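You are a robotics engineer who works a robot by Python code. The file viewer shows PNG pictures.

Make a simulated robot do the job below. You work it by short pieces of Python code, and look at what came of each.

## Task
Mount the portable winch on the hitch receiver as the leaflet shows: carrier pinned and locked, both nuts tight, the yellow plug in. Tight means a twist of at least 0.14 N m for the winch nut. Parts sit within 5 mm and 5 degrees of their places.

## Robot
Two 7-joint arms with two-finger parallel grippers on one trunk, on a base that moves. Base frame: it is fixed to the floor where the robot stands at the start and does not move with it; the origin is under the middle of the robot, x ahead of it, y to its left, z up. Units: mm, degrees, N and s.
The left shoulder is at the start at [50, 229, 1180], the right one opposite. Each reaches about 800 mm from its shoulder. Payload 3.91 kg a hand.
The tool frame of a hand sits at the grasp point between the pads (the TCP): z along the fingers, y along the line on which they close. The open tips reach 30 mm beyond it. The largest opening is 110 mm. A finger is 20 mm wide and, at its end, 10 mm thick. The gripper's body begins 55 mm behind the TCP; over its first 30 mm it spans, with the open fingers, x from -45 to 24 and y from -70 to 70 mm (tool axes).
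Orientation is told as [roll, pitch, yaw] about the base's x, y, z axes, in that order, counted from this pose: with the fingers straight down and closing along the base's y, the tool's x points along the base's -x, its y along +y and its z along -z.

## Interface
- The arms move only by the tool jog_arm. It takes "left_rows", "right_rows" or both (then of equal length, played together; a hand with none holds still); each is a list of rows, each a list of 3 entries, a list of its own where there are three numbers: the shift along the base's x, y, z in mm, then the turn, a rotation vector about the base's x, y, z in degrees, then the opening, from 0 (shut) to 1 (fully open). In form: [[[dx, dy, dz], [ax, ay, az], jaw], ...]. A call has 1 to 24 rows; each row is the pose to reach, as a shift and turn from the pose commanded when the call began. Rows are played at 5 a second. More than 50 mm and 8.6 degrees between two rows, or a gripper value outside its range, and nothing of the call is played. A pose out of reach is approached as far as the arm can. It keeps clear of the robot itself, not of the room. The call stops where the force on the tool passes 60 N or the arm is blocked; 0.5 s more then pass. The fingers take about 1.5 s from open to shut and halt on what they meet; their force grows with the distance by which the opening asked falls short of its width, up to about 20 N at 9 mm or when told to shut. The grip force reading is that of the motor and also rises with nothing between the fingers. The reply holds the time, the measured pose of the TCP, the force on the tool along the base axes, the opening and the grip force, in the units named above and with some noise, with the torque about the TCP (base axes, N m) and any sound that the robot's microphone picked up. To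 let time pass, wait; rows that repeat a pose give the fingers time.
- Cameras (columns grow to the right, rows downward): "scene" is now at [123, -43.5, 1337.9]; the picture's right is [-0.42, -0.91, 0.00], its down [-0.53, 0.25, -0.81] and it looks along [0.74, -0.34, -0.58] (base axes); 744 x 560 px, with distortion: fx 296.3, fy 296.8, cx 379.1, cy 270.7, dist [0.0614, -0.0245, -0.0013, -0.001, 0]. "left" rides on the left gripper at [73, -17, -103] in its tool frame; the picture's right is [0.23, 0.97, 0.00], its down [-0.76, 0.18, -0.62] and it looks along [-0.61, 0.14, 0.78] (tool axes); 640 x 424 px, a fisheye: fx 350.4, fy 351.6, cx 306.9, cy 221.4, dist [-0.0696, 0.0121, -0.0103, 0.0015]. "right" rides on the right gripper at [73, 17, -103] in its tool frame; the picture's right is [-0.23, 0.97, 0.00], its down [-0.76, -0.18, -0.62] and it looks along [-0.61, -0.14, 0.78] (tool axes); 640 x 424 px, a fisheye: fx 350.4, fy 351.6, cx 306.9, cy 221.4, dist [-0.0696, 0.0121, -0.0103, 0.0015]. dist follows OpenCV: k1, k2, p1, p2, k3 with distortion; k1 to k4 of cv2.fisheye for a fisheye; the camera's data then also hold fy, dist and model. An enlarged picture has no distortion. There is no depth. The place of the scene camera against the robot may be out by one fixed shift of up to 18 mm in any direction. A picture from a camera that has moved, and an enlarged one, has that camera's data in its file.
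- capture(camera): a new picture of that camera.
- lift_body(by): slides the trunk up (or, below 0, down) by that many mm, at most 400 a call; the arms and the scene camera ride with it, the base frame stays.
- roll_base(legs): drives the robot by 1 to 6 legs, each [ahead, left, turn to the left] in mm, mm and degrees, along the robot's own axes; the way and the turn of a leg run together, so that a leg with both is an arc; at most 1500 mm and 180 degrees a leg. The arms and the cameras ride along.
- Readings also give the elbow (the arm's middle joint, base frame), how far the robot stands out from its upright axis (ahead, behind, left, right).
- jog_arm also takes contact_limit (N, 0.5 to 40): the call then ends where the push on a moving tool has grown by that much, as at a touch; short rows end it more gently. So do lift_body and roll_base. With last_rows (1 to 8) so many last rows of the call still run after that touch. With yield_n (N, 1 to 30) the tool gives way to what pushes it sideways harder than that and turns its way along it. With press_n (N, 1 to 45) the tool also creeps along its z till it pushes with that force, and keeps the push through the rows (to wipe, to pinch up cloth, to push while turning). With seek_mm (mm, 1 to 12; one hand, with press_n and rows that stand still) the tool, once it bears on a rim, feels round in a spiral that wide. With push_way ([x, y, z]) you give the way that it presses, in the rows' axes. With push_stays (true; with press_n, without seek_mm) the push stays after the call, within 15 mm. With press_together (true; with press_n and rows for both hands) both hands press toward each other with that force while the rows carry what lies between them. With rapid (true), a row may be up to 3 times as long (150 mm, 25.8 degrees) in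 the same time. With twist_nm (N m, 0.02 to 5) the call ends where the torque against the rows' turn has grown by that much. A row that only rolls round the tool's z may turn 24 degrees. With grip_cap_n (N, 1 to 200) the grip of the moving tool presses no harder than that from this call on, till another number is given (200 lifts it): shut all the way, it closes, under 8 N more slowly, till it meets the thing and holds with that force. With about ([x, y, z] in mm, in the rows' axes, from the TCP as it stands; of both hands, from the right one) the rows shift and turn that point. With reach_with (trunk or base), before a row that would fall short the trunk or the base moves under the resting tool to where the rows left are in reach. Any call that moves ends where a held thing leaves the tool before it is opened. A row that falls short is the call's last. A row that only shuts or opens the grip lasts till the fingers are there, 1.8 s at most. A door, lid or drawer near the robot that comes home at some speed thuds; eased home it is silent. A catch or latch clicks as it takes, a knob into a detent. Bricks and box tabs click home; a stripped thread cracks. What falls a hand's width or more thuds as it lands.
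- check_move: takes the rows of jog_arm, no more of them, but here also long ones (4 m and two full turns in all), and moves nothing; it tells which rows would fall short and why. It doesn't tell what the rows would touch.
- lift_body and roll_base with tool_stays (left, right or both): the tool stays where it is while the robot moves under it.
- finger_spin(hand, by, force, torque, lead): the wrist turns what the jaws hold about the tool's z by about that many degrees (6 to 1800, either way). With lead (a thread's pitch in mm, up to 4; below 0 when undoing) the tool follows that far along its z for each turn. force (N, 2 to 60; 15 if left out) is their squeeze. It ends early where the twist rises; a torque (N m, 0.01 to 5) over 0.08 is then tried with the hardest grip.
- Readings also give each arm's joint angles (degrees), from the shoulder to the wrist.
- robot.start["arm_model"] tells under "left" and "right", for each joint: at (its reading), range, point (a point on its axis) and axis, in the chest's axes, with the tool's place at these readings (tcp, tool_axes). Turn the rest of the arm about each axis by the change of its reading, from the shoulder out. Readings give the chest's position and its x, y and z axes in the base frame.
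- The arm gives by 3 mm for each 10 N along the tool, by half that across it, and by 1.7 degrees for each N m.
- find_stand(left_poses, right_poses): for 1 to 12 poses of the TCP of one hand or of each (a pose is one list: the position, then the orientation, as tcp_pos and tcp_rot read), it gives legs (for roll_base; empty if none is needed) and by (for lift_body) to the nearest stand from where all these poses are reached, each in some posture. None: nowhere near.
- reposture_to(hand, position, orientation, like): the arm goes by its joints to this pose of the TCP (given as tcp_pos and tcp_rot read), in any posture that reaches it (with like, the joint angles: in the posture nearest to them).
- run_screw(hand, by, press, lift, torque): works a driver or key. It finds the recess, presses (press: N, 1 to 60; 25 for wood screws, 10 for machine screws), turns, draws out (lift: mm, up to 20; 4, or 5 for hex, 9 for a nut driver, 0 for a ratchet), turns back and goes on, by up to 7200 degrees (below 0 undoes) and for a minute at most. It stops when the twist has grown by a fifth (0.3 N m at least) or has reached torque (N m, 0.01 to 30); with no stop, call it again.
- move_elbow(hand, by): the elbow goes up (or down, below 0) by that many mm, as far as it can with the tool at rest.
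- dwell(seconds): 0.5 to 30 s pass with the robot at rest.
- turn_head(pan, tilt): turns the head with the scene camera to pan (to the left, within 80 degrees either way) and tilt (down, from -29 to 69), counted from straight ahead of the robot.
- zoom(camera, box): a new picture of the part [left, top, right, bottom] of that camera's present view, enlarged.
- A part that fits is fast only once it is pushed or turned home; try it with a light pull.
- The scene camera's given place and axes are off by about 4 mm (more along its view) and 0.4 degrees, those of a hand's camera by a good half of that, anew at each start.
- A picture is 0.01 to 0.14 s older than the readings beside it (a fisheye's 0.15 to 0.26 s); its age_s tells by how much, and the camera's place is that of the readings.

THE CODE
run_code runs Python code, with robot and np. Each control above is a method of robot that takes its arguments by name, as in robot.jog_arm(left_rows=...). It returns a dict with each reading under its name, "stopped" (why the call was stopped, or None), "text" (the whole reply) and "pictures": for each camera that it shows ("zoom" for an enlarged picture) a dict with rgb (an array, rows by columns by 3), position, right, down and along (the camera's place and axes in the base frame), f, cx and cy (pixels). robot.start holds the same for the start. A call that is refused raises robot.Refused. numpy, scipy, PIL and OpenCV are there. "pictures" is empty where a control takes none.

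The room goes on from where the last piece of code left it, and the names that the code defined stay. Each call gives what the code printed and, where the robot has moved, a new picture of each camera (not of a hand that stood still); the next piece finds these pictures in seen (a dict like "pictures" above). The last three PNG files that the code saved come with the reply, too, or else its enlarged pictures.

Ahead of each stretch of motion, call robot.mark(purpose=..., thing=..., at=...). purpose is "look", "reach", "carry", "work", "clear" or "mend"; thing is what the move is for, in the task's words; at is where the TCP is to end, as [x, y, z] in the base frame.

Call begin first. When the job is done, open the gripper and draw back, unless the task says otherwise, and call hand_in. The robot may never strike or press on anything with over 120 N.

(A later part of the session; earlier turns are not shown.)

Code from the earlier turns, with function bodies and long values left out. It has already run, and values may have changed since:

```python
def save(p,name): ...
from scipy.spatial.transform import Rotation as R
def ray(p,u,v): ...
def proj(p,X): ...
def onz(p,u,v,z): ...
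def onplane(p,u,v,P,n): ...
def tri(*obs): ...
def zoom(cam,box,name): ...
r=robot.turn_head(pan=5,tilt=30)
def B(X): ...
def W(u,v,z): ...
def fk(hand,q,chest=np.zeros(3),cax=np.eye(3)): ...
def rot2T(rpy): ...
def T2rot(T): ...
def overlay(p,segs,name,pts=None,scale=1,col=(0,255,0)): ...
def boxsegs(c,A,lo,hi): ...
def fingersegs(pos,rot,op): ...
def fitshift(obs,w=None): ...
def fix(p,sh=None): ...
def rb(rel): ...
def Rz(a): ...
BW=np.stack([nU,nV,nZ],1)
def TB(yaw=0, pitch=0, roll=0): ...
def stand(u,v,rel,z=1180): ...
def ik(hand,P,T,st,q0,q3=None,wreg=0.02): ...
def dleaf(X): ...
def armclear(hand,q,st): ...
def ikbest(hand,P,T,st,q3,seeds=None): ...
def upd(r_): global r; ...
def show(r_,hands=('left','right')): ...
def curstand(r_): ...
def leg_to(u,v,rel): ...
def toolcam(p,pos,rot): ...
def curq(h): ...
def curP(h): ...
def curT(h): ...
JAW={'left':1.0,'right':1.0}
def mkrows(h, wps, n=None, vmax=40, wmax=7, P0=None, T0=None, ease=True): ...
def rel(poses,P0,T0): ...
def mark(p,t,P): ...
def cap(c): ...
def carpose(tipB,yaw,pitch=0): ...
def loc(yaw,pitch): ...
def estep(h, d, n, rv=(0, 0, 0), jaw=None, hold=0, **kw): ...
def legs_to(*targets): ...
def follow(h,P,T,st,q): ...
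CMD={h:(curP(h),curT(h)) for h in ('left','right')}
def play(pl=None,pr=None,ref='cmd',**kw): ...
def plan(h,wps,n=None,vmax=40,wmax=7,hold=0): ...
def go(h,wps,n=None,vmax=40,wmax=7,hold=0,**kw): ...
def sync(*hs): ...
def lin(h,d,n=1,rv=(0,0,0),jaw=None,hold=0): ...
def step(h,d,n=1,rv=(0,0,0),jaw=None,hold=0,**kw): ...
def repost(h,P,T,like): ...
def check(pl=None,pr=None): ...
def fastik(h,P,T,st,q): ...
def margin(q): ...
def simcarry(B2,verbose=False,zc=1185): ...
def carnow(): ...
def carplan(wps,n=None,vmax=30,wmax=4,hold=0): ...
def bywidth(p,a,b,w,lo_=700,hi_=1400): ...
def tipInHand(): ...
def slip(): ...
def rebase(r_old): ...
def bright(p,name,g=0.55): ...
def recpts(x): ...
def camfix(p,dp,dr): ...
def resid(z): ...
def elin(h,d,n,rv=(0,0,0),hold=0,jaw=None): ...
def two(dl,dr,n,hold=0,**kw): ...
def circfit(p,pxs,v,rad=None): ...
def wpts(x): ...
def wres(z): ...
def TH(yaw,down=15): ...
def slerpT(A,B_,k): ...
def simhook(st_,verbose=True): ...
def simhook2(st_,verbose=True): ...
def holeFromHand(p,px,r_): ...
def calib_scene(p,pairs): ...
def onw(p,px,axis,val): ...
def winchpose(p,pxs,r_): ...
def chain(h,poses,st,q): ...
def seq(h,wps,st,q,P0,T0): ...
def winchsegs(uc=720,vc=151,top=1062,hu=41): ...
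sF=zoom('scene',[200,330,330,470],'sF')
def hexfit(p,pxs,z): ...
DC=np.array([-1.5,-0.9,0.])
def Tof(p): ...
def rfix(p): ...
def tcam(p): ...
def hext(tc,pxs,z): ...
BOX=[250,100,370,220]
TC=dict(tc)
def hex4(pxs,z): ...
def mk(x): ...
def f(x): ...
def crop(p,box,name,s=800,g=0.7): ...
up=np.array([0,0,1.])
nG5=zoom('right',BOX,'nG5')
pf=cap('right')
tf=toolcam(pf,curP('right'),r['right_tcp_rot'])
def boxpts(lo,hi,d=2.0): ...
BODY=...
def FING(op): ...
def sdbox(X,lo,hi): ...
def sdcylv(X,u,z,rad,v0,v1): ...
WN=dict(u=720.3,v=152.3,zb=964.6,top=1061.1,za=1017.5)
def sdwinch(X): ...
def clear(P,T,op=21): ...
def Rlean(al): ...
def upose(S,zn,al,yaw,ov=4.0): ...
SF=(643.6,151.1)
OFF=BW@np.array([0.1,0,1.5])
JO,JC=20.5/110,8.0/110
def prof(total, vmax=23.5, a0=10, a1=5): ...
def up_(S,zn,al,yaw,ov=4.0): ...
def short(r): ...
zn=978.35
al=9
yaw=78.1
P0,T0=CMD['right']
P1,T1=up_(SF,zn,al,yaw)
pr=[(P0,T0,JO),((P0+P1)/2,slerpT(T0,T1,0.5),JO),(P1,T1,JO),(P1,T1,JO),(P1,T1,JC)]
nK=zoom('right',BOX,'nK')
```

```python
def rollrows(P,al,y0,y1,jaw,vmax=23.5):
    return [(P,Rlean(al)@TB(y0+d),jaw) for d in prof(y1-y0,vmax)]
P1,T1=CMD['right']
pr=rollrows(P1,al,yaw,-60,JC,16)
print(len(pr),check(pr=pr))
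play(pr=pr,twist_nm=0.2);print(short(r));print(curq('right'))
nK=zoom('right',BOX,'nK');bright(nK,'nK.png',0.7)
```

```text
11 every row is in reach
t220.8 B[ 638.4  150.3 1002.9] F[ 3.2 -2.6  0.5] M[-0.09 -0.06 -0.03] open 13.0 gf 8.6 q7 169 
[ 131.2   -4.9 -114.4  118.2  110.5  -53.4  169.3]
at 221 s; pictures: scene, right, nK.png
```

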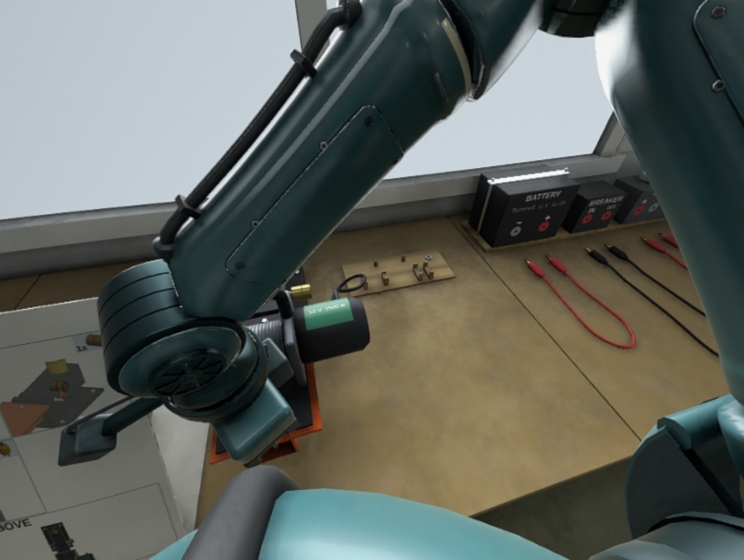

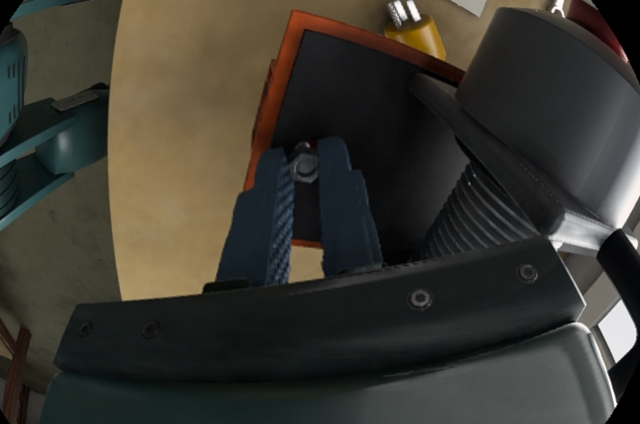

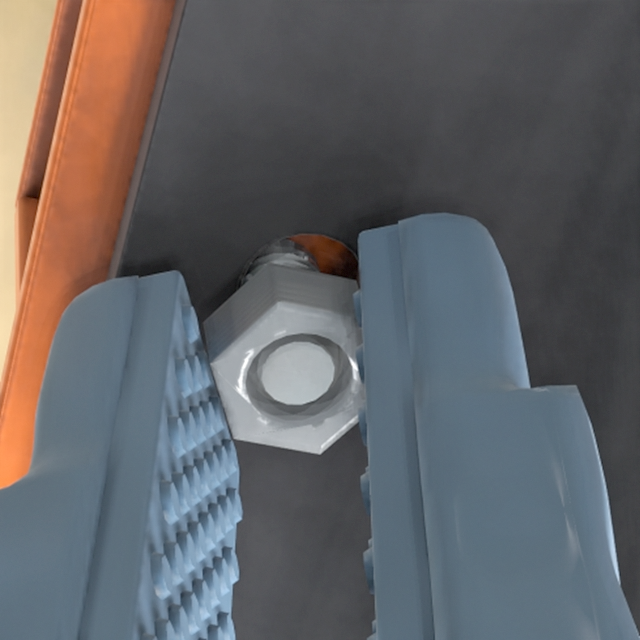

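```python
zn=978.35-138/360*1.25;yaw=-60
print([clear(*upose(SF,977,a_,135)) for a_ in (9,13)])
OFF=OFF+BW@np.array([0.5,-0.3,0])
ST=dict(zn=zn,yaw=-60.,al=9.,turned=158.)
def ustroke(S,al,y0,y1,ov=4.0,tw=0.2,adapt=True):
    global OFF
    P0,T0=CMD['right'];P1,_=up_(S,ST['zn']-0.2,al,y0,ov)
    ya=ST['yaw']+6
    pr=[(P0,T0,JO),(P1,Rlean(al)@TB(ya),JO)]
    n=int(np.ceil((y0-ya-5)/23.5));ys=list(np.linspace(ya,y0-5,n+1)[1:])+[y0]
    pr+=[(P1,Rlean(al)@TB(y),JO) for y in ys]+[(P1,Rlean(al)@TB(y0),JC)]
    play(pr=pr);s1=short(r)
    if r['stopped']: print('A',s1);return False
    play(pr=rollrows(P1,al,y0,y1,JC),twist_nm=tw)
    print('A',s1,'\nB',short(r))
    if r['stopped']: return False
    ST.update(zn=ST['zn']-(y0-y1)/360*1.25,yaw=y1,al=al,turned=ST['turned']+y0-y1)
    return True
ok=ustroke(SF,9.5,120,-45)
for a_ in (10,10.5):
    if ok: ok=ustroke(SF,a_,135,-45)
print(ST)
nK=zoom('right',BOX,'nK');bright(nK,'nK.png',0.7)
```

```text
[((4.9, 'plateL'), (6.2, 'base')), ((10.1, 'plateL'), (5.1, 'base'))]
A t224.1 B[ 638.4  150.2 1003.8] F[-1.1  0.6  1.1] M[-0.    0.01  0.01] open 13.0 gf 10.3 q7 -5  
B t226.7 B[ 639.   149.3 1002.7] F[-0.5  1.  -0.3] M[-0.01  0.03 -0.01] open 12.9 gf 10.1 q7 155 
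A t230.8 B[ 637.7  150.  1002.9] F[-1.9 -2.9  3.2] M[-0.1   0.06  0.01] open 12.8 gf 10.3 q7 -20  
B t233.2 B[ 638.1  149.1 1002.8] F[-0.3 -2.8  1. ] M[-0.13  0.06  0.  ] open 13.1 gf 9.7 q7 155 
A t236.6 B[ 638.4  150.7 1003.7] F[-2.2 -1.6 -0.4] M[-0.09  0.06 -0.02] open 13.2 gf 10.5 q7 -19  
B t238.9 B[ 638.6  150.9 1002.2] F[-0.6 -2.2  0.7] M[-0.12  0.06  0.01] open 13.1 gf 10.8 q7 156 
{'zn': 976.0479166666668, 'yaw': -45, 'al': 10.5, 'turned': 683.0}
at 239 s; pictures: scene, right, nK.png
```

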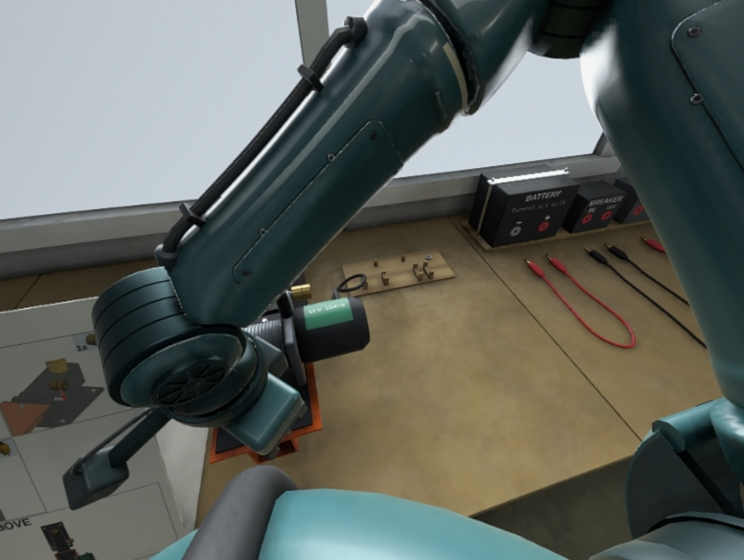

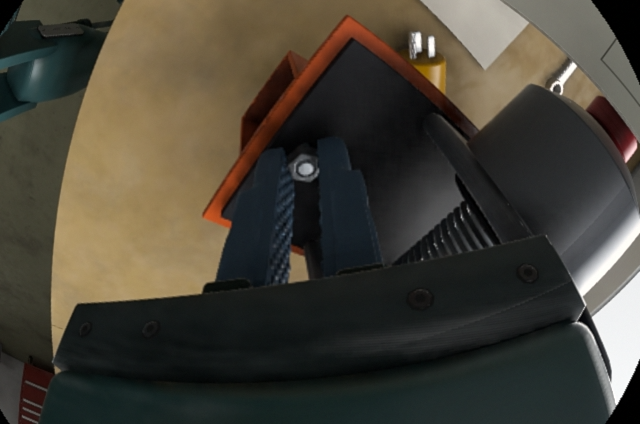

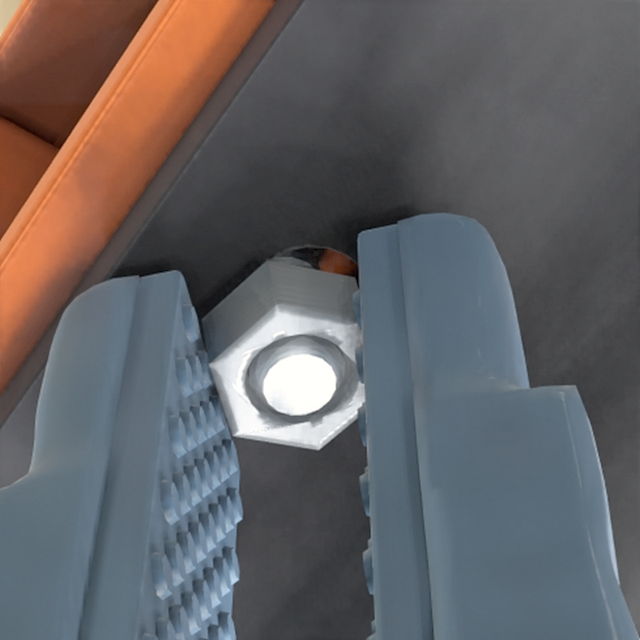

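```python
OFF=OFF+BW@np.array([-0.2,-0.35,0])
ok=True
for a_ in (11,11.5,12,12.5,12.5):
    if ok: ok=ustroke(SF,a_,135,-45,ov=3.8)
print(ST)
nK=zoom('right',BOX,'nK');bright(nK,'nK.png',0.8)
nL=zoom('right',[280,135,330,185],'nL');bright(nL,'nL.png',0.8)
```

```text
A t242.5 B[ 638.4  149.9 1001.6] F[-1.2 -1.2  1.3] M[-0.03  0.05  0.02] open 13.1 gf 10.3 q7 -19  
B t245.0 B[ 638.7  149.6 1001.3] F[0.7 0.6 0.1] M[ 0.04  0.03 -0.02] open 13.1 gf 10.6 q7 157 
A t248.3 B[ 637.   150.5 1001. ] F[-1.1 -0.6  0.9] M[-0.05 -0.    0.03] open 13.2 gf 10.8 q7 -18  
B t250.7 B[ 637.2  150.1 1001. ] F[0.6 0.5 0.2] M[-0.05  0.06  0.04] open 13.1 gf 10.4 q7 158 
A t254.0 B[ 638.2  151.2 1000. ] F[-1.6 -0.8  1.2] M[-0.03  0.03  0.03] open 12.8 gf 10.2 q7 -18  
B t256.9 B[638.2 151.3 999.9] F[0.2 0.7 0.2] M[-0.02  0.06 -0.05] open 12.7 gf 10.6 q7 159 
A t260.8 B[ 637.9  151.3 1000.3] F[-0.  -1.6  3.2] M[-0.02  0.05  0.03] open 12.8 gf 10.3 q7 -17  
B t263.2 B[636.6 150.7 999.6] F[ 0.1 -0.9  0.3] M[-0.02 -0.03  0.  ] open 13.0 gf 10.2 q7 160 
A t266.9 B[636.6 150.9 999.3] F[-0.  -0.3 -0.4] M[-0.02  0.05  0.01] open 13.0 gf 10.6 q7 -17  
B t269.3 B[636.9 150.4 999.2] F[ 2.8 -0.5  0. ] M[-0.09 -0.05  0.03] open 12.9 gf 10.3 q7 160 
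{'zn': 972.9229166666668, 'yaw': -45, 'al': 12.5, 'turned': 1583.0}
at 269 s; pictures: scene, right, nK.png, nL.png
```

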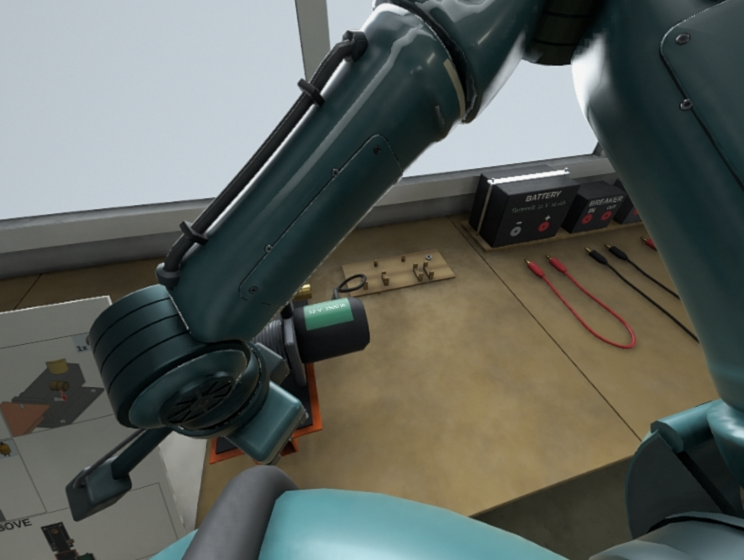

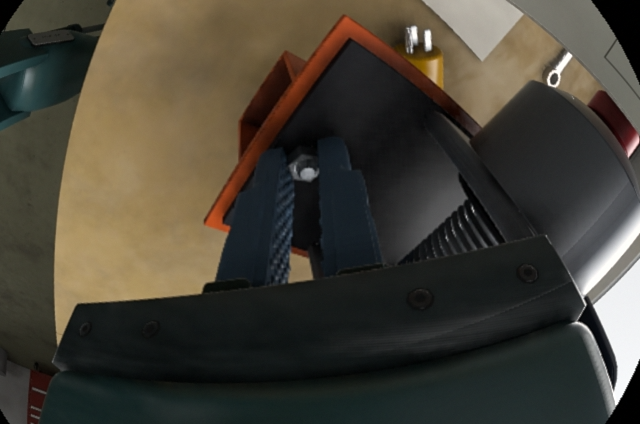

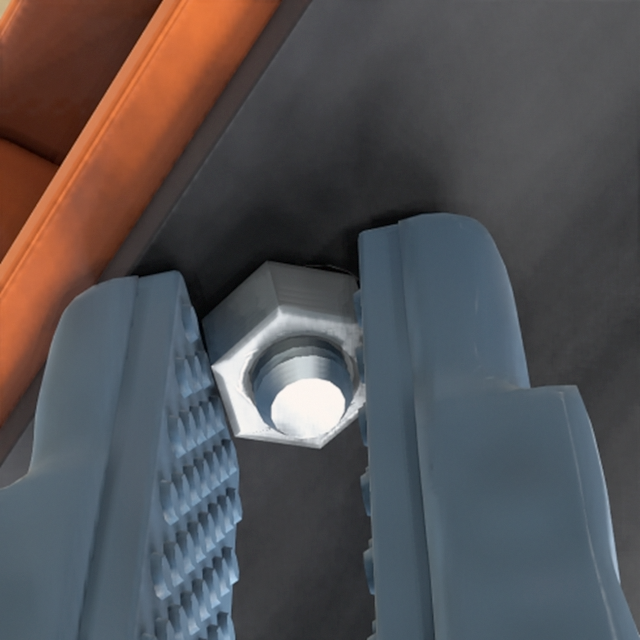

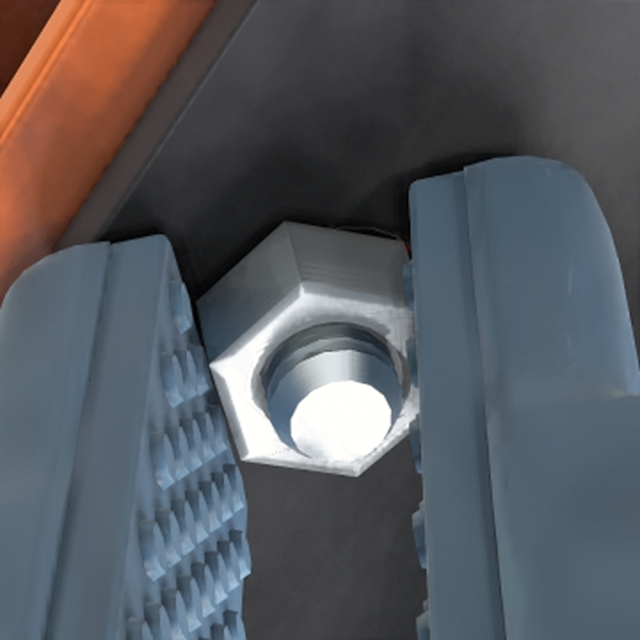

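```python
ok=ustroke(SF,12,135,-45,ov=3.4,tw=0.13)
if ok: ok=ustroke(SF,12,135,-45,ov=3.0,tw=0.13)
print(ST)
nL=zoom('right',[280,135,330,185],'nL');bright(nL,'nL.png',0.6)
sG=zoom('scene',[225,385,315,465],'sG');bright(sG,'sG.png',0.6)
```

```text
A t272.6 B[637.1 150.7 999.1] F[0.1 0.7 1.3] M[-0.02 -0.01  0.02] open 12.9 gf 10.0 q7 -18  
B t275.0 B[637.8 151.1 998.1] F[0.2 0.5 0.5] M[-0.04  0.06  0.03] open 12.9 gf 10.3 q7 160 
A t278.3 B[637.5 151.5 998.1] F[-1.2 -0.6 -1.1] M[-0.04 -0.02 -0.02] open 12.9 gf 9.8 q7 -17  
B t281.5 B[638.1 150.8 998.3] F[ 1.4 -0.9  3.3] M[-0.05 -0.02  0.07] open 14.0 gf 12.2 q7 160 
{'zn': 971.6729166666668, 'yaw': -45, 'al': 12, 'turned': 1943.0}
at 282 s; pictures: scene, nL.png, sG.png
```

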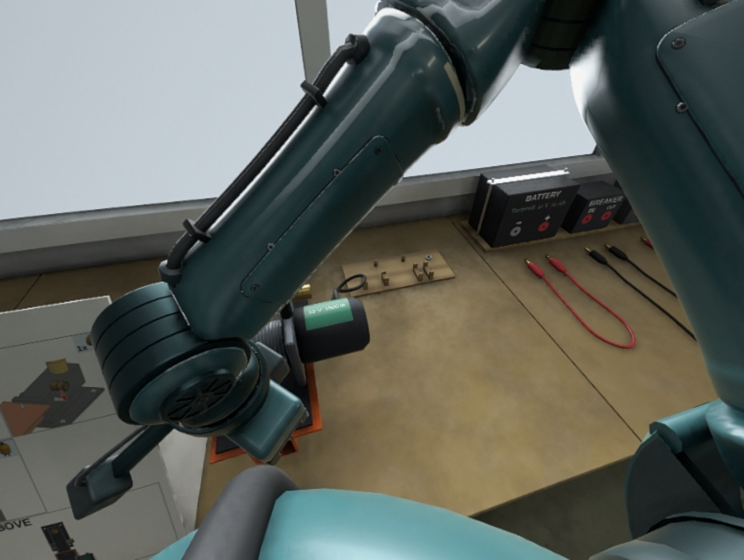

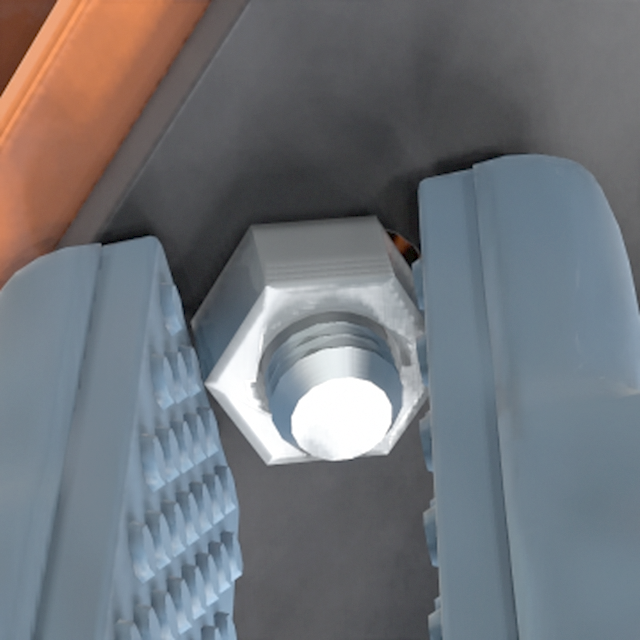

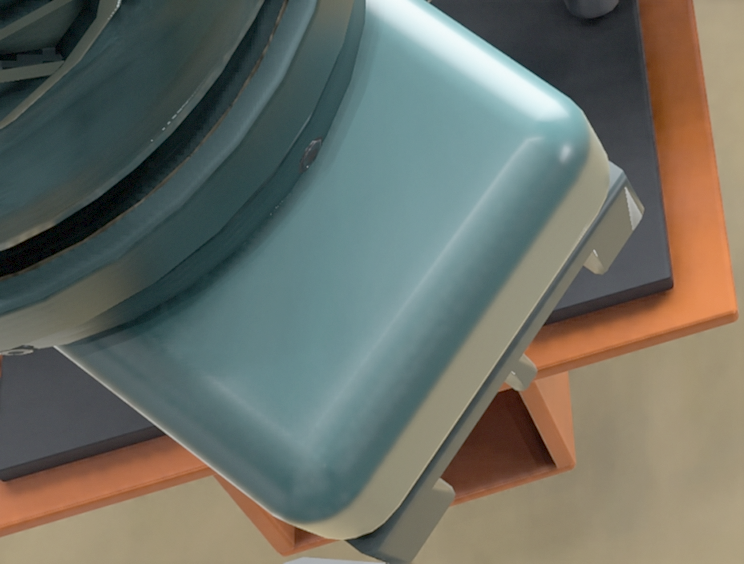

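```python
q=rfix(nL)
pxs=[(266,286),(388,283),(205,383),(268,465),(388,455)]
def hexpart(q,pxs,z):
    X=np.array([B(onz(q,*p_,z)) for p_ in pxs])[:,:2]
    A=np.c_[2*X,np.ones(len(X))];s=np.linalg.lstsq(A,(X**2).sum(1),rcond=None)[0];c=s[:2];d=X-c
    a=np.degrees(np.angle(np.mean(np.exp(6j*np.arctan2(d[:,1],d[:,0])))))/6
    return c.round(2),np.linalg.norm(d,axis=1).round(2),round(a,1)
print(hexpart(q,pxs,971.7))
c=hexpart(q,pxs,971.7)[0]
for h in (4,4.5,5,5.5,6): print(h,proj(q,W(c[0],c[1],971.7+h)[None]))
X=onz(q,266,286,971.7)
for h in (6,6.5): print(proj(q,(X-up*h)[None]))
for yaw_ in (-10,-5,0,5,10,75,80,90,100,105):
    print(yaw_,clear(W(*SF,965.3+30),TB(yaw_),21))
for a_ in (10,13,16):
    print(a_,[ (y,clear(W(*SF,965.2+10*np.sin(np.radians(a_)))-TB(y,a_)[:,2]*30,TB(y,a_),21)[0][0]) for y in range(-40,41,10)])
```

```text
(array([644.95, 148.29]), array([8.06, 7.53, 7.72, 7.62, 7.99]), np.float64(-28.8))
4 [[337.68 413.76]]
4.5 [[339.14 418.61]]
5 [[340.61 423.48]]
5.5 [[342.09 428.37]]
6 [[343.57 433.29]]
[[250.68 232.2 ]]
[[249.44 227.85]]
-10 ((1.8, 'plateL'), (0.7, 'base'))
-5 ((6.6, 'plateL'), (0.7, 'base'))
0 ((11.2, 'plateR'), (0.7, 'base'))
5 ((6.8, 'plateR'), (0.7, 'base'))
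10 ((2.2, 'plateR'), (0.7, 'base'))
75 ((1.0, 'plateR'), (0.7, 'base'))
80 ((0.7, 'flR'), (0.7, 'base'))
90 ((6.6, 'drum'), (0.7, 'base'))
100 ((3.1, 'flL'), (0.7, 'base'))
105 ((1.7, 'flL'), (0.7, 'base'))
10 [(-40, -3.7), (-30, -2.7), (-20, 6.7), (-10, 16.9), (0, 25.6), (10, 17.3), (20, 7.5), (30, -2.0), (40, -4.4)]
13 [(-40, -3.6), (-30, 1.3), (-20, 11.3), (-10, 21.5), (0, 28.8), (10, 21.9), (20, 12.1), (30, 1.9), (40, -4.3)]
16 [(-40, -3.4), (-30, 5.4), (-20, 15.9), (-10, 26.1), (0, 32.6), (10, 26.6), (20, 16.8), (30, 6.5), (40, -2.4)]
at 282 s; pictures: none, as the robot has not moved
```

```python
def gpose(S,ztip,al,psi,yaw,zg=None):
    # hand leaning by al toward the side the camera has at yaw psi; tool axis meets the stud axis 2 mm above the tips
    ax=Rz(psi)@np.array([0,-1.,0]);T=R.from_rotvec(BW@ax*np.radians(al)).as_matrix()@TB(yaw)
    return W(S[0],S[1],ztip+2)-T[:,2]*28,T
print(np.abs(gpose(SF,968,14,31,31)[1]-TB(31,14)).max())
zb=WN['zb'];zt=zb+0.6+10*np.sin(np.radians(14))
z0=(CMD['right'][0]-OFF+CMD['right'][1][:,2]*30)[2];print(z0,zt)
ks=np.linspace(0,1,11)[1:];ks=0.4*ks+0.6*(1-np.cos(np.pi*ks))/2
ks=np.array([.05,.15,.255,.36,.465,.57,.675,.78,.885,.96,1.])
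rows=[]
for k in ks:
    y=-45+76*k;psi=np.clip(y,0,31);al_=12+2*k
    P,T=gpose(SF,z0+0.3+(zt-z0-0.3)*k**3,al_,psi,y);rows.append((P+OFF,T,JO));print(round(y),clear(P,T,20.5))
```

```text
1.1102230246251565e-16
969.130695265566 967.6192189559968
-41 ((6.9, 'plateL'), (1.9, 'base'))
-34 ((5.1, 'plateL'), (1.8, 'base'))
-26 ((6.7, 'plateL'), (1.8, 'base'))
-18 ((13.3, 'plateL'), (1.7, 'base'))
-10 ((21.3, 'plateL'), (1.7, 'base'))
-2 ((29.0, 'plateR'), (2.1, 'base'))
6 ((25.5, 'plateR'), (2.0, 'base'))
14 ((18.2, 'plateR'), (1.7, 'base'))
22 ((10.5, 'plateR'), (1.3, 'base'))
28 ((4.9, 'plateR'), (0.9, 'base'))
31 ((1.9, 'plateR'), (0.7, 'base'))
at 282 s; pictures: none, as the robot has not moved
```

```python
AL=15;zt=zb+0.6+10*np.sin(np.radians(AL))
P0,T0=CMD['right'];rows=[(P0,T0,JO)]
for k in ks:
    y=-45+76*k;psi=np.clip(y,0,31);al_=12+(AL-12)*k
    P,T=gpose(SF,z0+0.3+(zt-z0-0.3)*k**3,al_,psi,y);rows.append((P+OFF,T,JO))
rows+=[(rows[-1][0],rows[-1][1],0.0)]*2
play(pr=rows);print(short(r))
nL=zoom('right',[280,135,330,185],'nL');bright(nL,'nL.png',0.6)
def tq(r,S):
    F=np.array(r['right_contact_force']);M=np.array(r['right_moment']);d=(curP('right')-W(S[0],S[1],968))/1000
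    return round((M+np.cross(d,F))[2],3)
if not r['stopped']:
    rows=[]
    for y in np.arange(28,-30,-3.0):
        P,T=gpose(SF,zt,AL,y,y);rows.append((P+OFF,T,0.0))
    play(pr=rows,twist_nm=0.2);print(short(r),tq(r,SF));print(r['text'][-300:])
    Tb=BW.T@curT('right');print('yaw',np.degrees(np.arctan2(Tb[1,1],Tb[0,1]))-90)
    nM=zoom('right',[280,135,330,185],'nM');bright(nM,'nM.png',0.6)
```

```text
t285.7 B[637.4 146.6 998.5] F[-1.2 -1.4  3.5] M[-0.   -0.02  0.06] open 12.4 gf 20.1 q7 89 
t290.8 B[636.4 155.3 998.8] F[-1.9  0.8  2.8] M[ 0.01  0.04 -0.05] open 13.1 gf 19.7 q7 142  -0.048
: [40.0, -310.0]
trunk travel left (down, up): [-396.0, 107.0]
robot x, y, heading: [371.5, 3.9, -15.1]
stands out: [368.0, 295.0, 582.0, 295.0]
chest position: [370.5, 4.3, 1175.6]
chest axes: [[0.966, -0.2586, 0.0003], [0.2586, 0.966, -0.0001], [-0.0002, 0.0002, 1.0]]
head pan, tilt: [-14.9, 42.0]
yaw -28.674793040207028
at 291 s; pictures: scene, right, nL.png, nM.png
```

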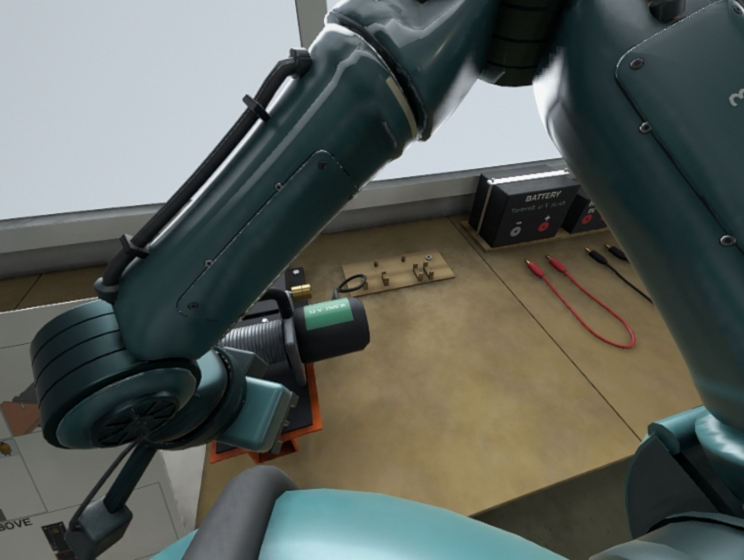

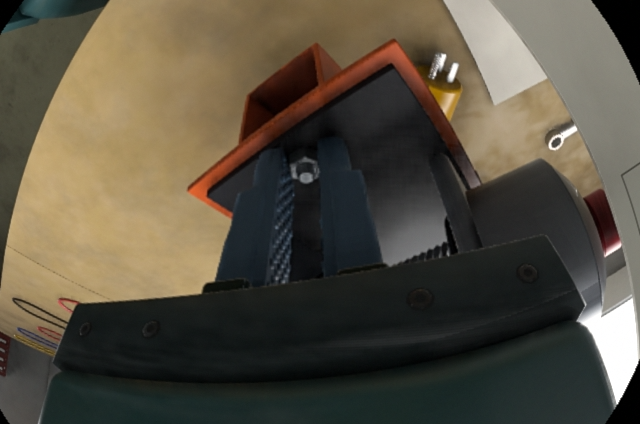

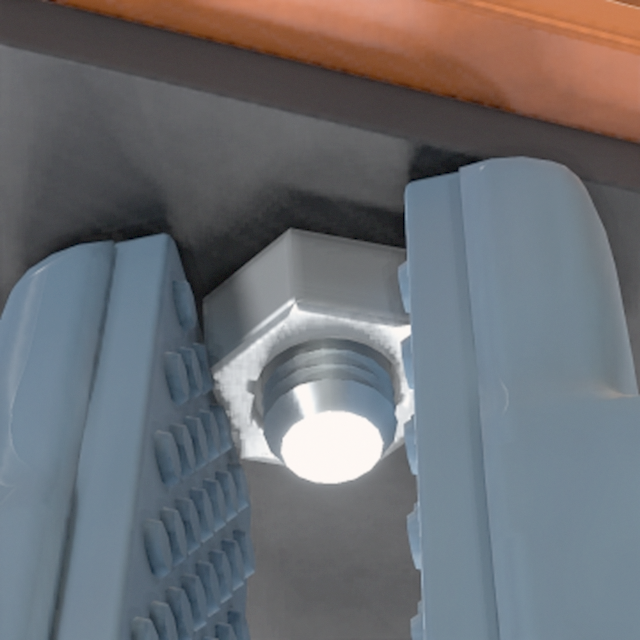

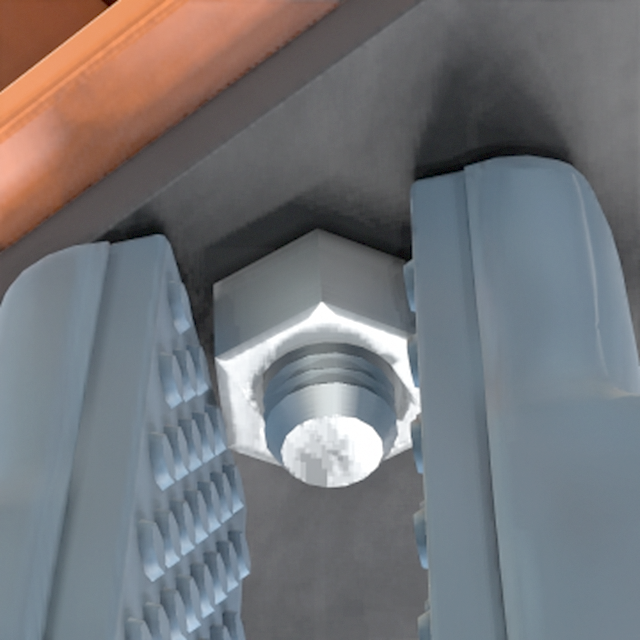

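```python
print('before',hexpart(rfix(nL),[(296,298),(213,366),(242,459),(408,326)],972))
print('after',hexpart(rfix(nM),[(322,300),(218,360),(230,447),(414,335)],972))
for a_ in (5,6,7,8,9):
    print(a_,[ (y,clear(*gpose(SF,zb+0.5+10*np.sin(np.radians(a_)),a_,y,y),21)[0][0]) for y in (22,19,15,0,-10,-15,-20)])
```

```text
before (array([646.9 , 150.46]), array([8.07, 7.27, 7.87, 7.48]), np.float64(-27.8))
after (array([643.02, 147.11]), array([7.7 , 7.17, 7.57, 7.28]), np.float64(23.7))
5 [(22, -1.8), (19, 0.7), (15, 4.7), (0, 18.5), (-10, 9.1), (-15, 4.1), (-20, -0.6)]
6 [(22, -0.4), (19, 2.2), (15, 6.2), (0, 20.0), (-10, 10.6), (-15, 5.6), (-20, 0.5)]
7 [(22, 0.9), (19, 3.7), (15, 7.7), (0, 21.5), (-10, 12.1), (-15, 7.1), (-20, 1.9)]
8 [(22, 2.2), (19, 5.2), (15, 9.2), (0, 23.0), (-10, 13.6), (-15, 8.5), (-20, 3.4)]
9 [(22, 3.7), (19, 6.7), (15, 10.7), (0, 24.5), (-10, 15.1), (-15, 10.0), (-20, 4.9)]
at 291 s; pictures: none, as the robot has not moved
```

```python
zb2=zb+1.5
P0,T0=CMD['right'];rows=[(P0,T0,JO)]
for k in [.08,.23,.385,.54,.695,.85,.96,1.]:
    y=-29+51*k;al_=15-7*k
    P,T=gpose(SF,zb2+0.5*(1-k**4)+10*np.sin(np.radians(al_)),al_,y,y);rows.append((P+OFF,T,JO))
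rows+=[(rows[-1][0],rows[-1][1],0.0)]*2
play(pr=rows);print(short(r),tq(r,SF))
nL=zoom('right',[280,135,330,185],'nL');bright(nL,'nL.png',0.6)
AL=8;zt=zb2+10*np.sin(np.radians(AL));log=[]
for y in np.arange(19,-6,-3.0):
    P,T=gpose(SF,zt,AL,y,y);play(pr=[(P+OFF,T,0.0)]);t_=tq(r,SF);log.append((y,t_));print(y,t_,short(r))
    if r['stopped'] or t_>0.23 or (len(log)>3 and t_<max(l[1] for l in log)-0.07): break
nM=zoom('right',[280,135,330,185],'nM');bright(nM,'nM.png',0.6)
```

```text
t294.3 B[640.4 150.4 996.7] F[0.7 1.  1.1] M[-0.02  0.04  0.02] open 12.6 gf 19.8 q7 90  0.017
19.0 0.22 t294.8 B[640.3 150.7 996.7] F[-1.2 -0.2 -0.5] M[-0.02  0.01  0.22] open 12.7 gf 19.7 q7 92 
16.0 0.161 t295.4 B[640.3 150.9 996.7] F[ 0.2 -0.1  0.6] M[-0.02  0.    0.16] open 13.0 gf 19.5 q7 96 
13.0 0.183 t295.9 B[638.6 149.4 997.6] F[ 0.7 -0.4 -0.3] M[-0.02 -0.01  0.18] open 13.3 gf 19.9 q7 98 
10.0 0.165 t296.5 B[638.4 149.6 997.6] F[-0.3  1.   0.2] M[-0.02  0.    0.17] open 13.2 gf 20.2 q7 101 
7.0 0.181 t297.0 B[638.3 149.8 997.6] F[0.4 0.  0.1] M[0.04 0.   0.18] open 13.4 gf 19.6 q7 104 
4.0 0.162 t297.6 B[638.5 149.9 996.6] F[ 1.4 -0.2 -0.5] M[0.02 0.01 0.16] open 13.9 gf 19.6 q7 107 
1.0 0.097 t298.0 B[638.7 150.2 996.6] F[-2.   0.3  1.4] M[0.07 0.08 0.1 ] open 14.0 gf 19.7 q7 110
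at 298 s; pictures: scene, right, nL.png, nM.png
```

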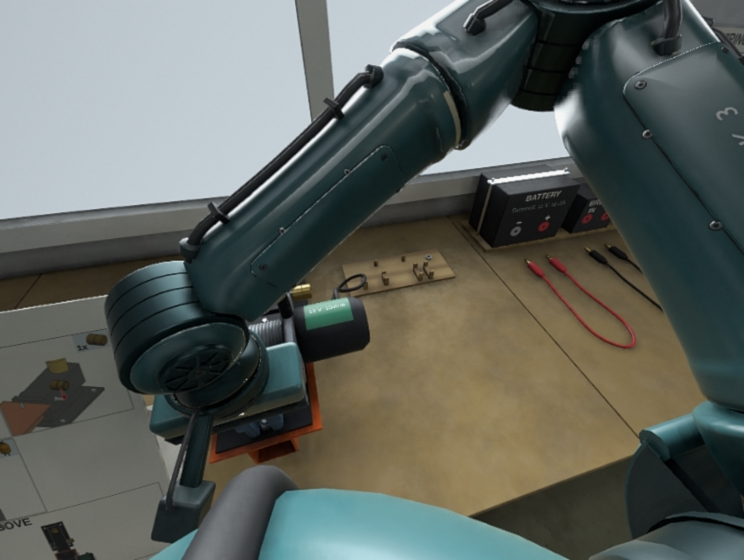

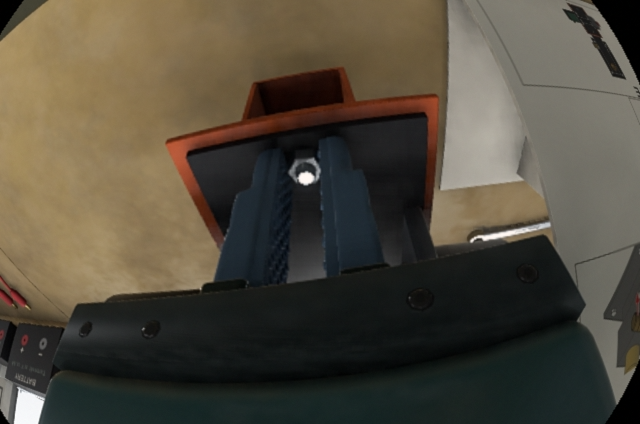

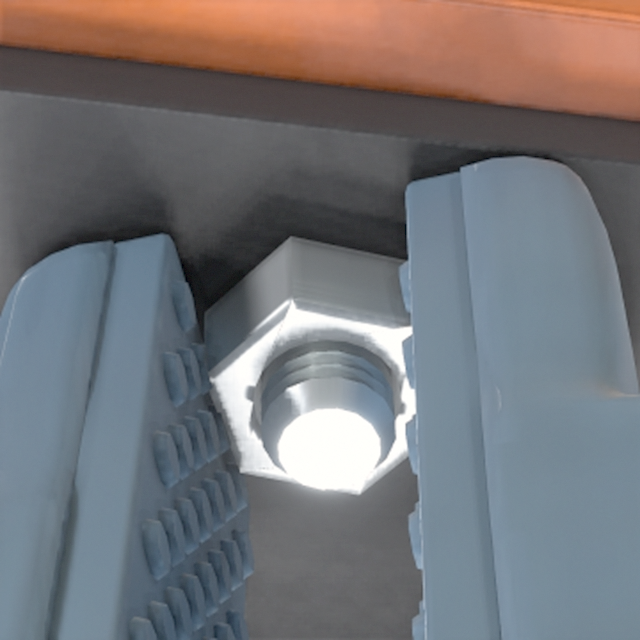

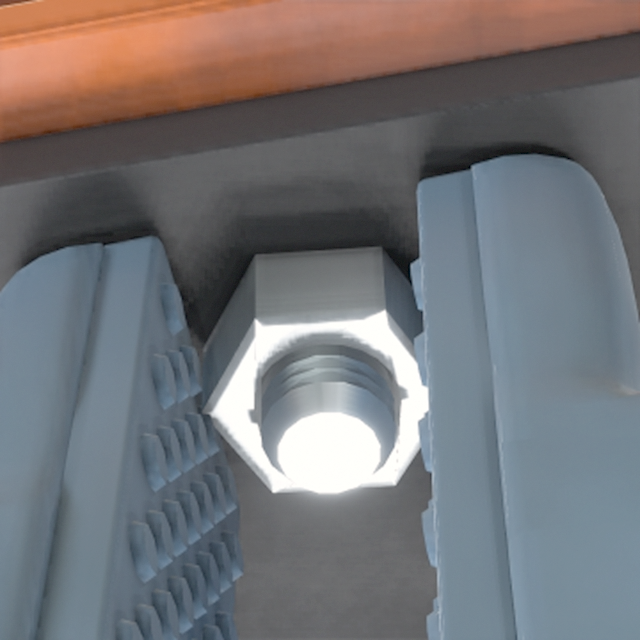

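```python
P0,T0=CMD['right']
mark('clear','first nut',W(640,148,1050))
play(pr=[(P0,T0,24/110)]);sync('right');JAW['right']=24/110
N2=(988.1,-209.6)
Pn,Tn=gpose(N2,868+22,8,85,85)
mark('reach','second nut',gpose(N2,868,8,85,85)[0])
P0,T0=CMD['right']
pr=plan('right',[(P0-T0[:,2]*30,T0,None),(W(635,118,1088),TB(18,4),None),(W(690,35,1114),TB(42,3),None),(W(830,-100,1095),TB(70,5),None),(W(972,-205,975),Tn,None),(Pn,Tn,0.22)],vmax=44,hold=1)
print(len(pr),check(pr=pr),min(min(clear(P,T,24)[0][0],clear(P,T,24)[1][0]) for P,T,_ in pr[1:10]))
play(pr=pr);show(r,('right',))
nB2=zoom('right',BOX,'nB2');bright(nB2,'nB2.png',0.8)
sG=zoom('scene',[240,398,295,440],'sG');bright(sG,'sG.png',0.6)
```

```text
22 every row is in reach 23.2
stopped: None t 303.2
right B [ 985.58 -212.87  918.1 ] rot [ 0.3 -8.3 84.8] F [ 0.09  0.44 -0.1 ] M [-0.03  0.    0.  ] open 24.1 gf 0.0 q [ 85.  27. -96.  35. 102. -80. -79.] elb [ 690. -260. 1148.] [479, 507, 554]
base [ 358.35   98.04 1178.  ] -0.40000000000000036 head [-14.9, 42.0]
at 303 s; pictures: scene, right, nB2.png, sG.png
```

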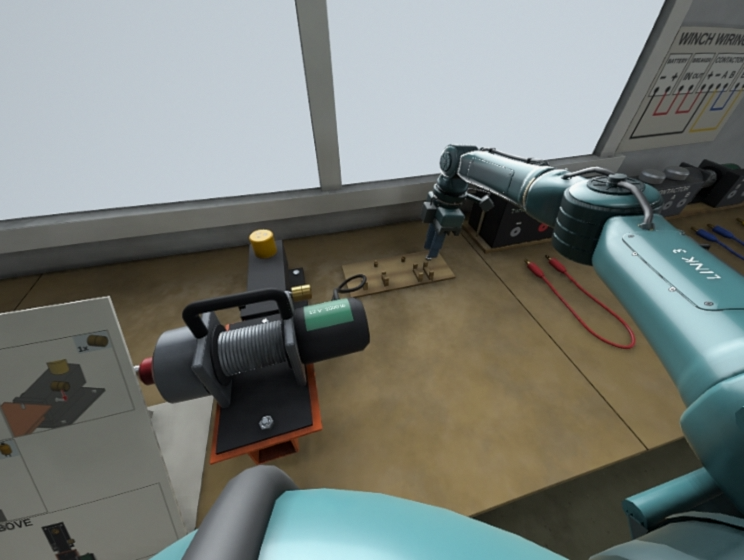

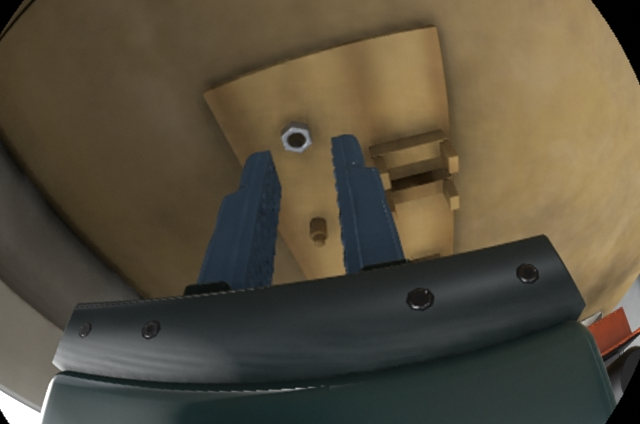

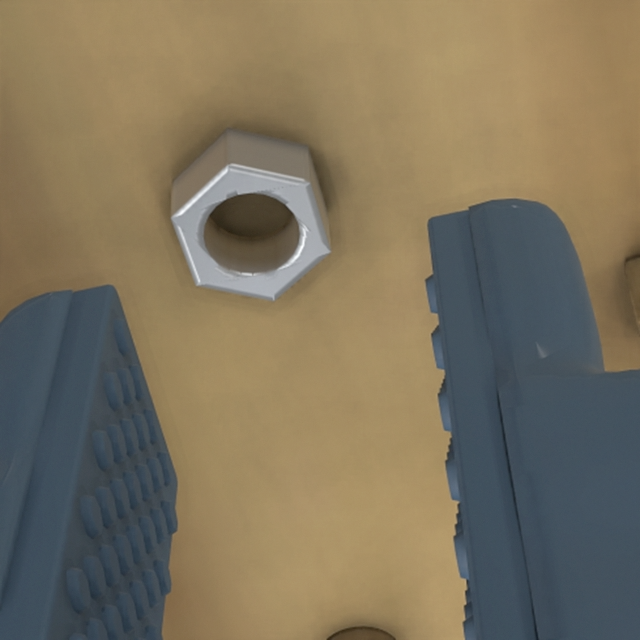

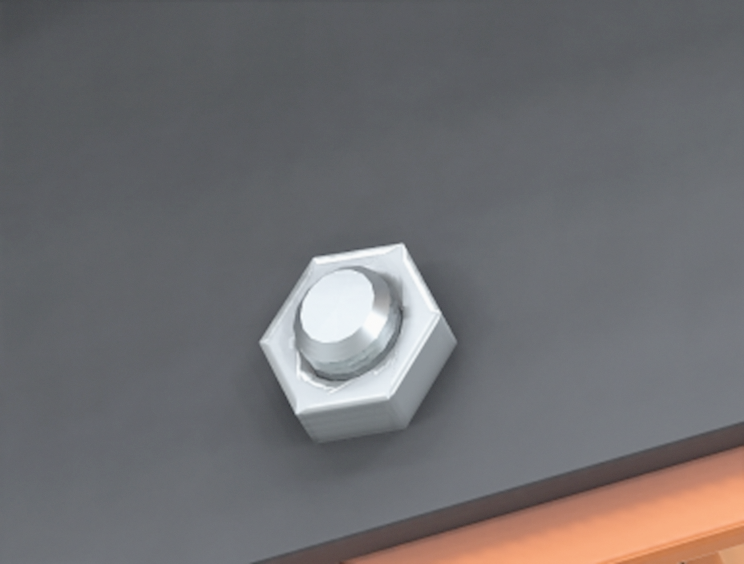

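```python
def wcam(P,T):
    q=dict(TC);q['position']=P+T@TC['position']
    for k in ('right','down','along'): q[k]=T@np.array(TC[k])
    return q
px=[(231,164),(309,182),(331,252),(273,301),(196,285),(171,218)]
Pm=curP('right');Tc=CMD['right'][1]
print(B(Pm),B(CMD['right'][0]))
for z in (871.5,872.2,873): print(z,hexfit(wcam(Pm,Tc),px,z),hexfit(wcam(CMD['right'][0],Tc),px,z)[0])
# front nut: is its underside at the base's level?
a_=sF;b_=sG
for z in (966,):
    e1=[B(onz(a_,*q_,z)) for q_ in [(182,492),(565,383)]];e2=[B(onz(b_,*q_,z)) for q_ in [(255,563),(743,422)]]
    st_=B(onz(a_,377,376,z));nb=np.mean([B(onz(b_,*q_,z)) for q_ in [(318,443),(402+20,244+29)]],0)
    print(e1,e2,st_,nb)
    for e,x in ((e1,st_),(e2,nb)):
        d=(e[1]-e[0])[:2];d/=np.linalg.norm(d);print('dist to front edge',abs(np.cross(d,(x-e[0])[:2])))
```

```text
[ 985.58 -212.87  918.1 ] [ 987.76 -213.48  919.73]
871.5 (array([ 988.99, -210.64]), array([7.58, 7.55, 7.59, 7.59, 7.61, 7.59]), np.float64(26.5)) [ 991.51 -210.24]
872.2 (array([ 988.85, -211.08]), array([7.54, 7.51, 7.55, 7.56, 7.57, 7.55]), np.float64(26.5)) [ 991.36 -210.68]
873 (array([ 988.69, -211.58]), array([7.5 , 7.46, 7.5 , 7.51, 7.53, 7.51]), np.float64(26.5)) [ 991.2  -211.17]
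[array([631.49, 207.85, 966.  ]), array([632.65, 107.78, 966.  ])] [array([632.3 , 166.42, 966.  ]), array([632.93, 127.47, 966.  ])] [648.38 158.52 966.  ] [646.44 157.39 966.  ]
dist to front edge 16.320357487685555
dist to front edge 13.987602657659226
at 303 s; pictures: none, as the robot has not moved
```

```python
P0,T0=CMD['right'];T1=TB(86.5,8)
dz=[4,8,11.5,14,15.5,16.7,17.9,19.1,20.3,21.5,22.7,23.9,25.1,26.3]
pr=[]
for i,d in enumerate(dz):
    k=min(1,(i+1)/3)
    pr.append((P0+BW@np.array([3.2*k,-1.4*k,-d]),slerpT(T0,T1,k),JAW['right']))
play(pr=pr,contact_limit=2.0);show(r,('right',))
nC2=zoom('right',BOX,'nC2');bright(nC2,'nC2.png',0.8)
```

```text
stopped: stopped in row 13 (right hand): the force on the tool changed by as much as was asked; the commanded pose now lies on the row's line, as far along as the tool got t 306.3
right B [ 990.02 -215.22  897.7 ] rot [ 0.3 -8.  86.1] F [ 0.71 -0.74  0.4 ] M [-0.01 -0.    0.01] open 24.1 gf 0.0 q [ 82.  24. -95.  29. 102. -79. -84.] elb [ 690. -242. 1136.] [471, 496, 561]
base [ 358.35   98.04 1177.9 ] -0.40000000000000036 head [-14.9, 42.0]
  > stopped in row 13 (right hand): the force on the tool changed by as much as was asked; the commanded pose now lies on the row's line, as far along as the tool got
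at 306 s; pictures: scene, right, nC2.png
```

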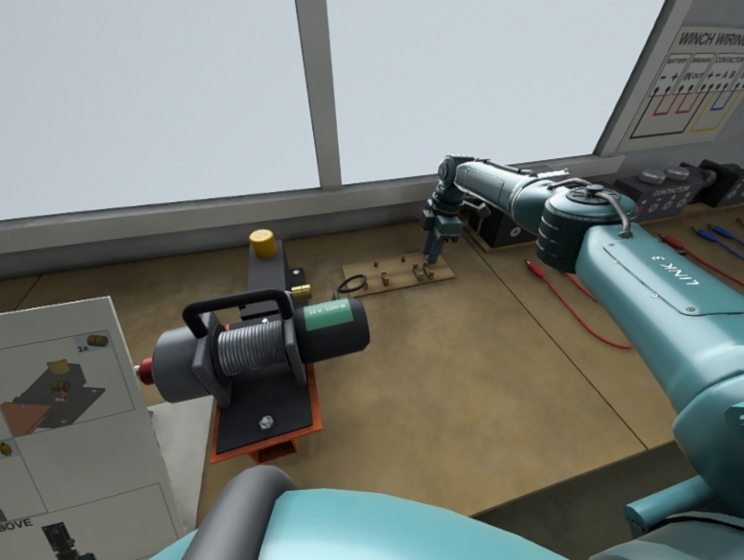

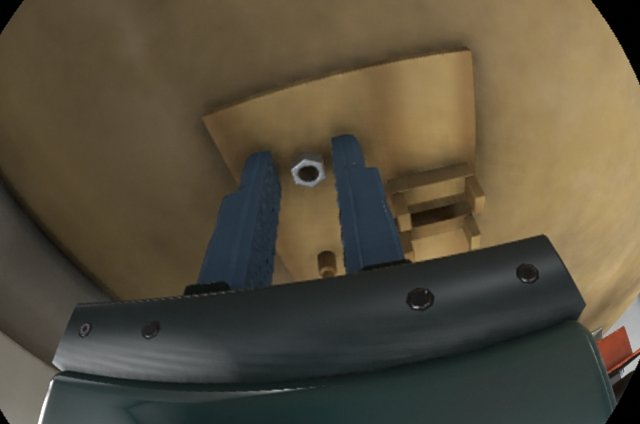

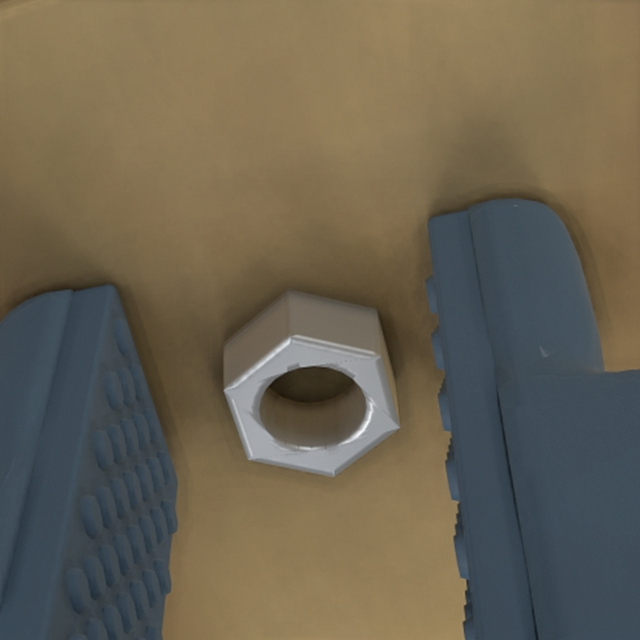

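```python
px=[(291,337),(379,356),(400,428),(333,476),(248,459),(223,391)]
Tc=TB(86.5,8);Pm=curP('right')
zlow=(Pm+Tc@np.array([10,0,30]))[2];print(zlow)
for h in (6.1,6.5):
    c,rad,a=hexfit(wcam(Pm,Tc),px,zlow+h);print(c,rad,a,Tc.T@(W(c[0],c[1],zlow+h/2)-Pm))
print(B(onz(wcam(Pm,Tc),289,291,zlow)),B(onz(wcam(Pm,Tc),291,337,zlow+6.3)))
```

```text
866.6002269281523
[ 989.7  -208.48] [7.76 7.74 7.88 7.75 7.75 7.82] 27.3 [-2.74  0.73 28.71]
[ 989.62 -208.79] [7.74 7.72 7.85 7.73 7.72 7.8 ] 27.3 [-2.45  0.79 28.47]
[ 989.17 -216.45  866.6 ] [ 989.21 -216.37  872.9 ]
at 306 s; pictures: none, as the robot has not moved
```

```python
P0,T0=CMD['right'];CMD['right']=(P0,TB(86.5,8));T0=TB(87,8)
P1=P0+BW@np.array([-0.6,2.5,0.5])
play(pr=[(P1,T0,JAW['right']),(P1,T0,JAW['right']),(P1,T0,0.0),(P1,T0,0.0),(P1,T0,0.0)]);show(r,('right',))
nD2=zoom('right',BOX,'nD2');bright(nD2,'nD2.png',0.8)
SR=(792.8,153.0)
for a_ in (6,8,10): print(a_,[(y,clear(*gpose(SR,973.8,a_,y,y),13)[0]) for y in (160,164,180,196,200)])
for zn_ in (978,975,973,971.8):
    for a_ in (9,11,13,14):
        cs=[clear(*upose(SR,zn_-0.6,-a_,y,3.5)) for y in range(50,251,10)]
        print(zn_,a_,min(c[0] for c in cs),min(c[1] for c in cs),end=' | ')
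    print()
```

```text
stopped: None t 307.6
right B [ 989.13 -213.8   896.5 ] rot [ 0.3 -8.2 86.7] F [ 0.73 -0.02  0.9 ] M [-0.01  0.01  0.01] open 12.1 gf 19.8 q [ 82.  24. -95.  29. 102. -79. -84.] elb [ 690. -242. 1136.] [472, 496, 559]
base [ 358.35   98.04 1178.  ] -0.40000000000000036 head [-14.9, 42.0]
6 [(160, (-0.4, 'plateR')), (164, (0.7, 'plateR')), (180, (15.8, 'plateR')), (196, (1.0, 'plateL')), (200, (-0.4, 'plateL'))]
8 [(160, (0.2, 'plateR')), (164, (3.6, 'plateR')), (180, (18.8, 'plateR')), (196, (4.0, 'plateL')), (200, (0.4, 'plateL'))]
10 [(160, (2.7, 'plateR')), (164, (6.6, 'plateR')), (180, (21.8, 'plateR')), (196, (7.0, 'plateL')), (200, (3.2, 'plateL'))]
978 9 (-1.7, 'handle') (0.5, 'collar') | 978 11 (0.8, 'handle') (0.6, 'collar') | 978 13 (3.4, 'handle') (0.4, 'collar') | 978 14 (5.8, 'handle') (0.4, 'collar') | 
975 9 (-1.7, 'handle') (0.0, 'collar') | 975 11 (0.8, 'handle') (0.0, 'collar') | 975 13 (3.1, 'handle') (-0.2, 'collar') | 975 14 (4.9, 'plateL') (-0.3, 'collar') | 
973 9 (-1.7, 'handle') (-0.2, 'collar') | 973 11 (0.4, 'plateL') (-0.3, 'collar') | 973 13 (2.1, 'plateL') (-0.7, 'collar') | 973 14 (3.1, 'plateL') (-0.7, 'collar') | 
971.8 9 (-2.1, 'plateL') (-0.2, 'collar') | 971.8 11 (-0.7, 'plateL') (-0.6, 'collar') | 971.8 13 (0.9, 'plateL') (-0.8, 'base') | 971.8 14 (2.2, 'plateL') (-1.0, 'base') |
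at 308 s; pictures: scene, right, nD2.png
```

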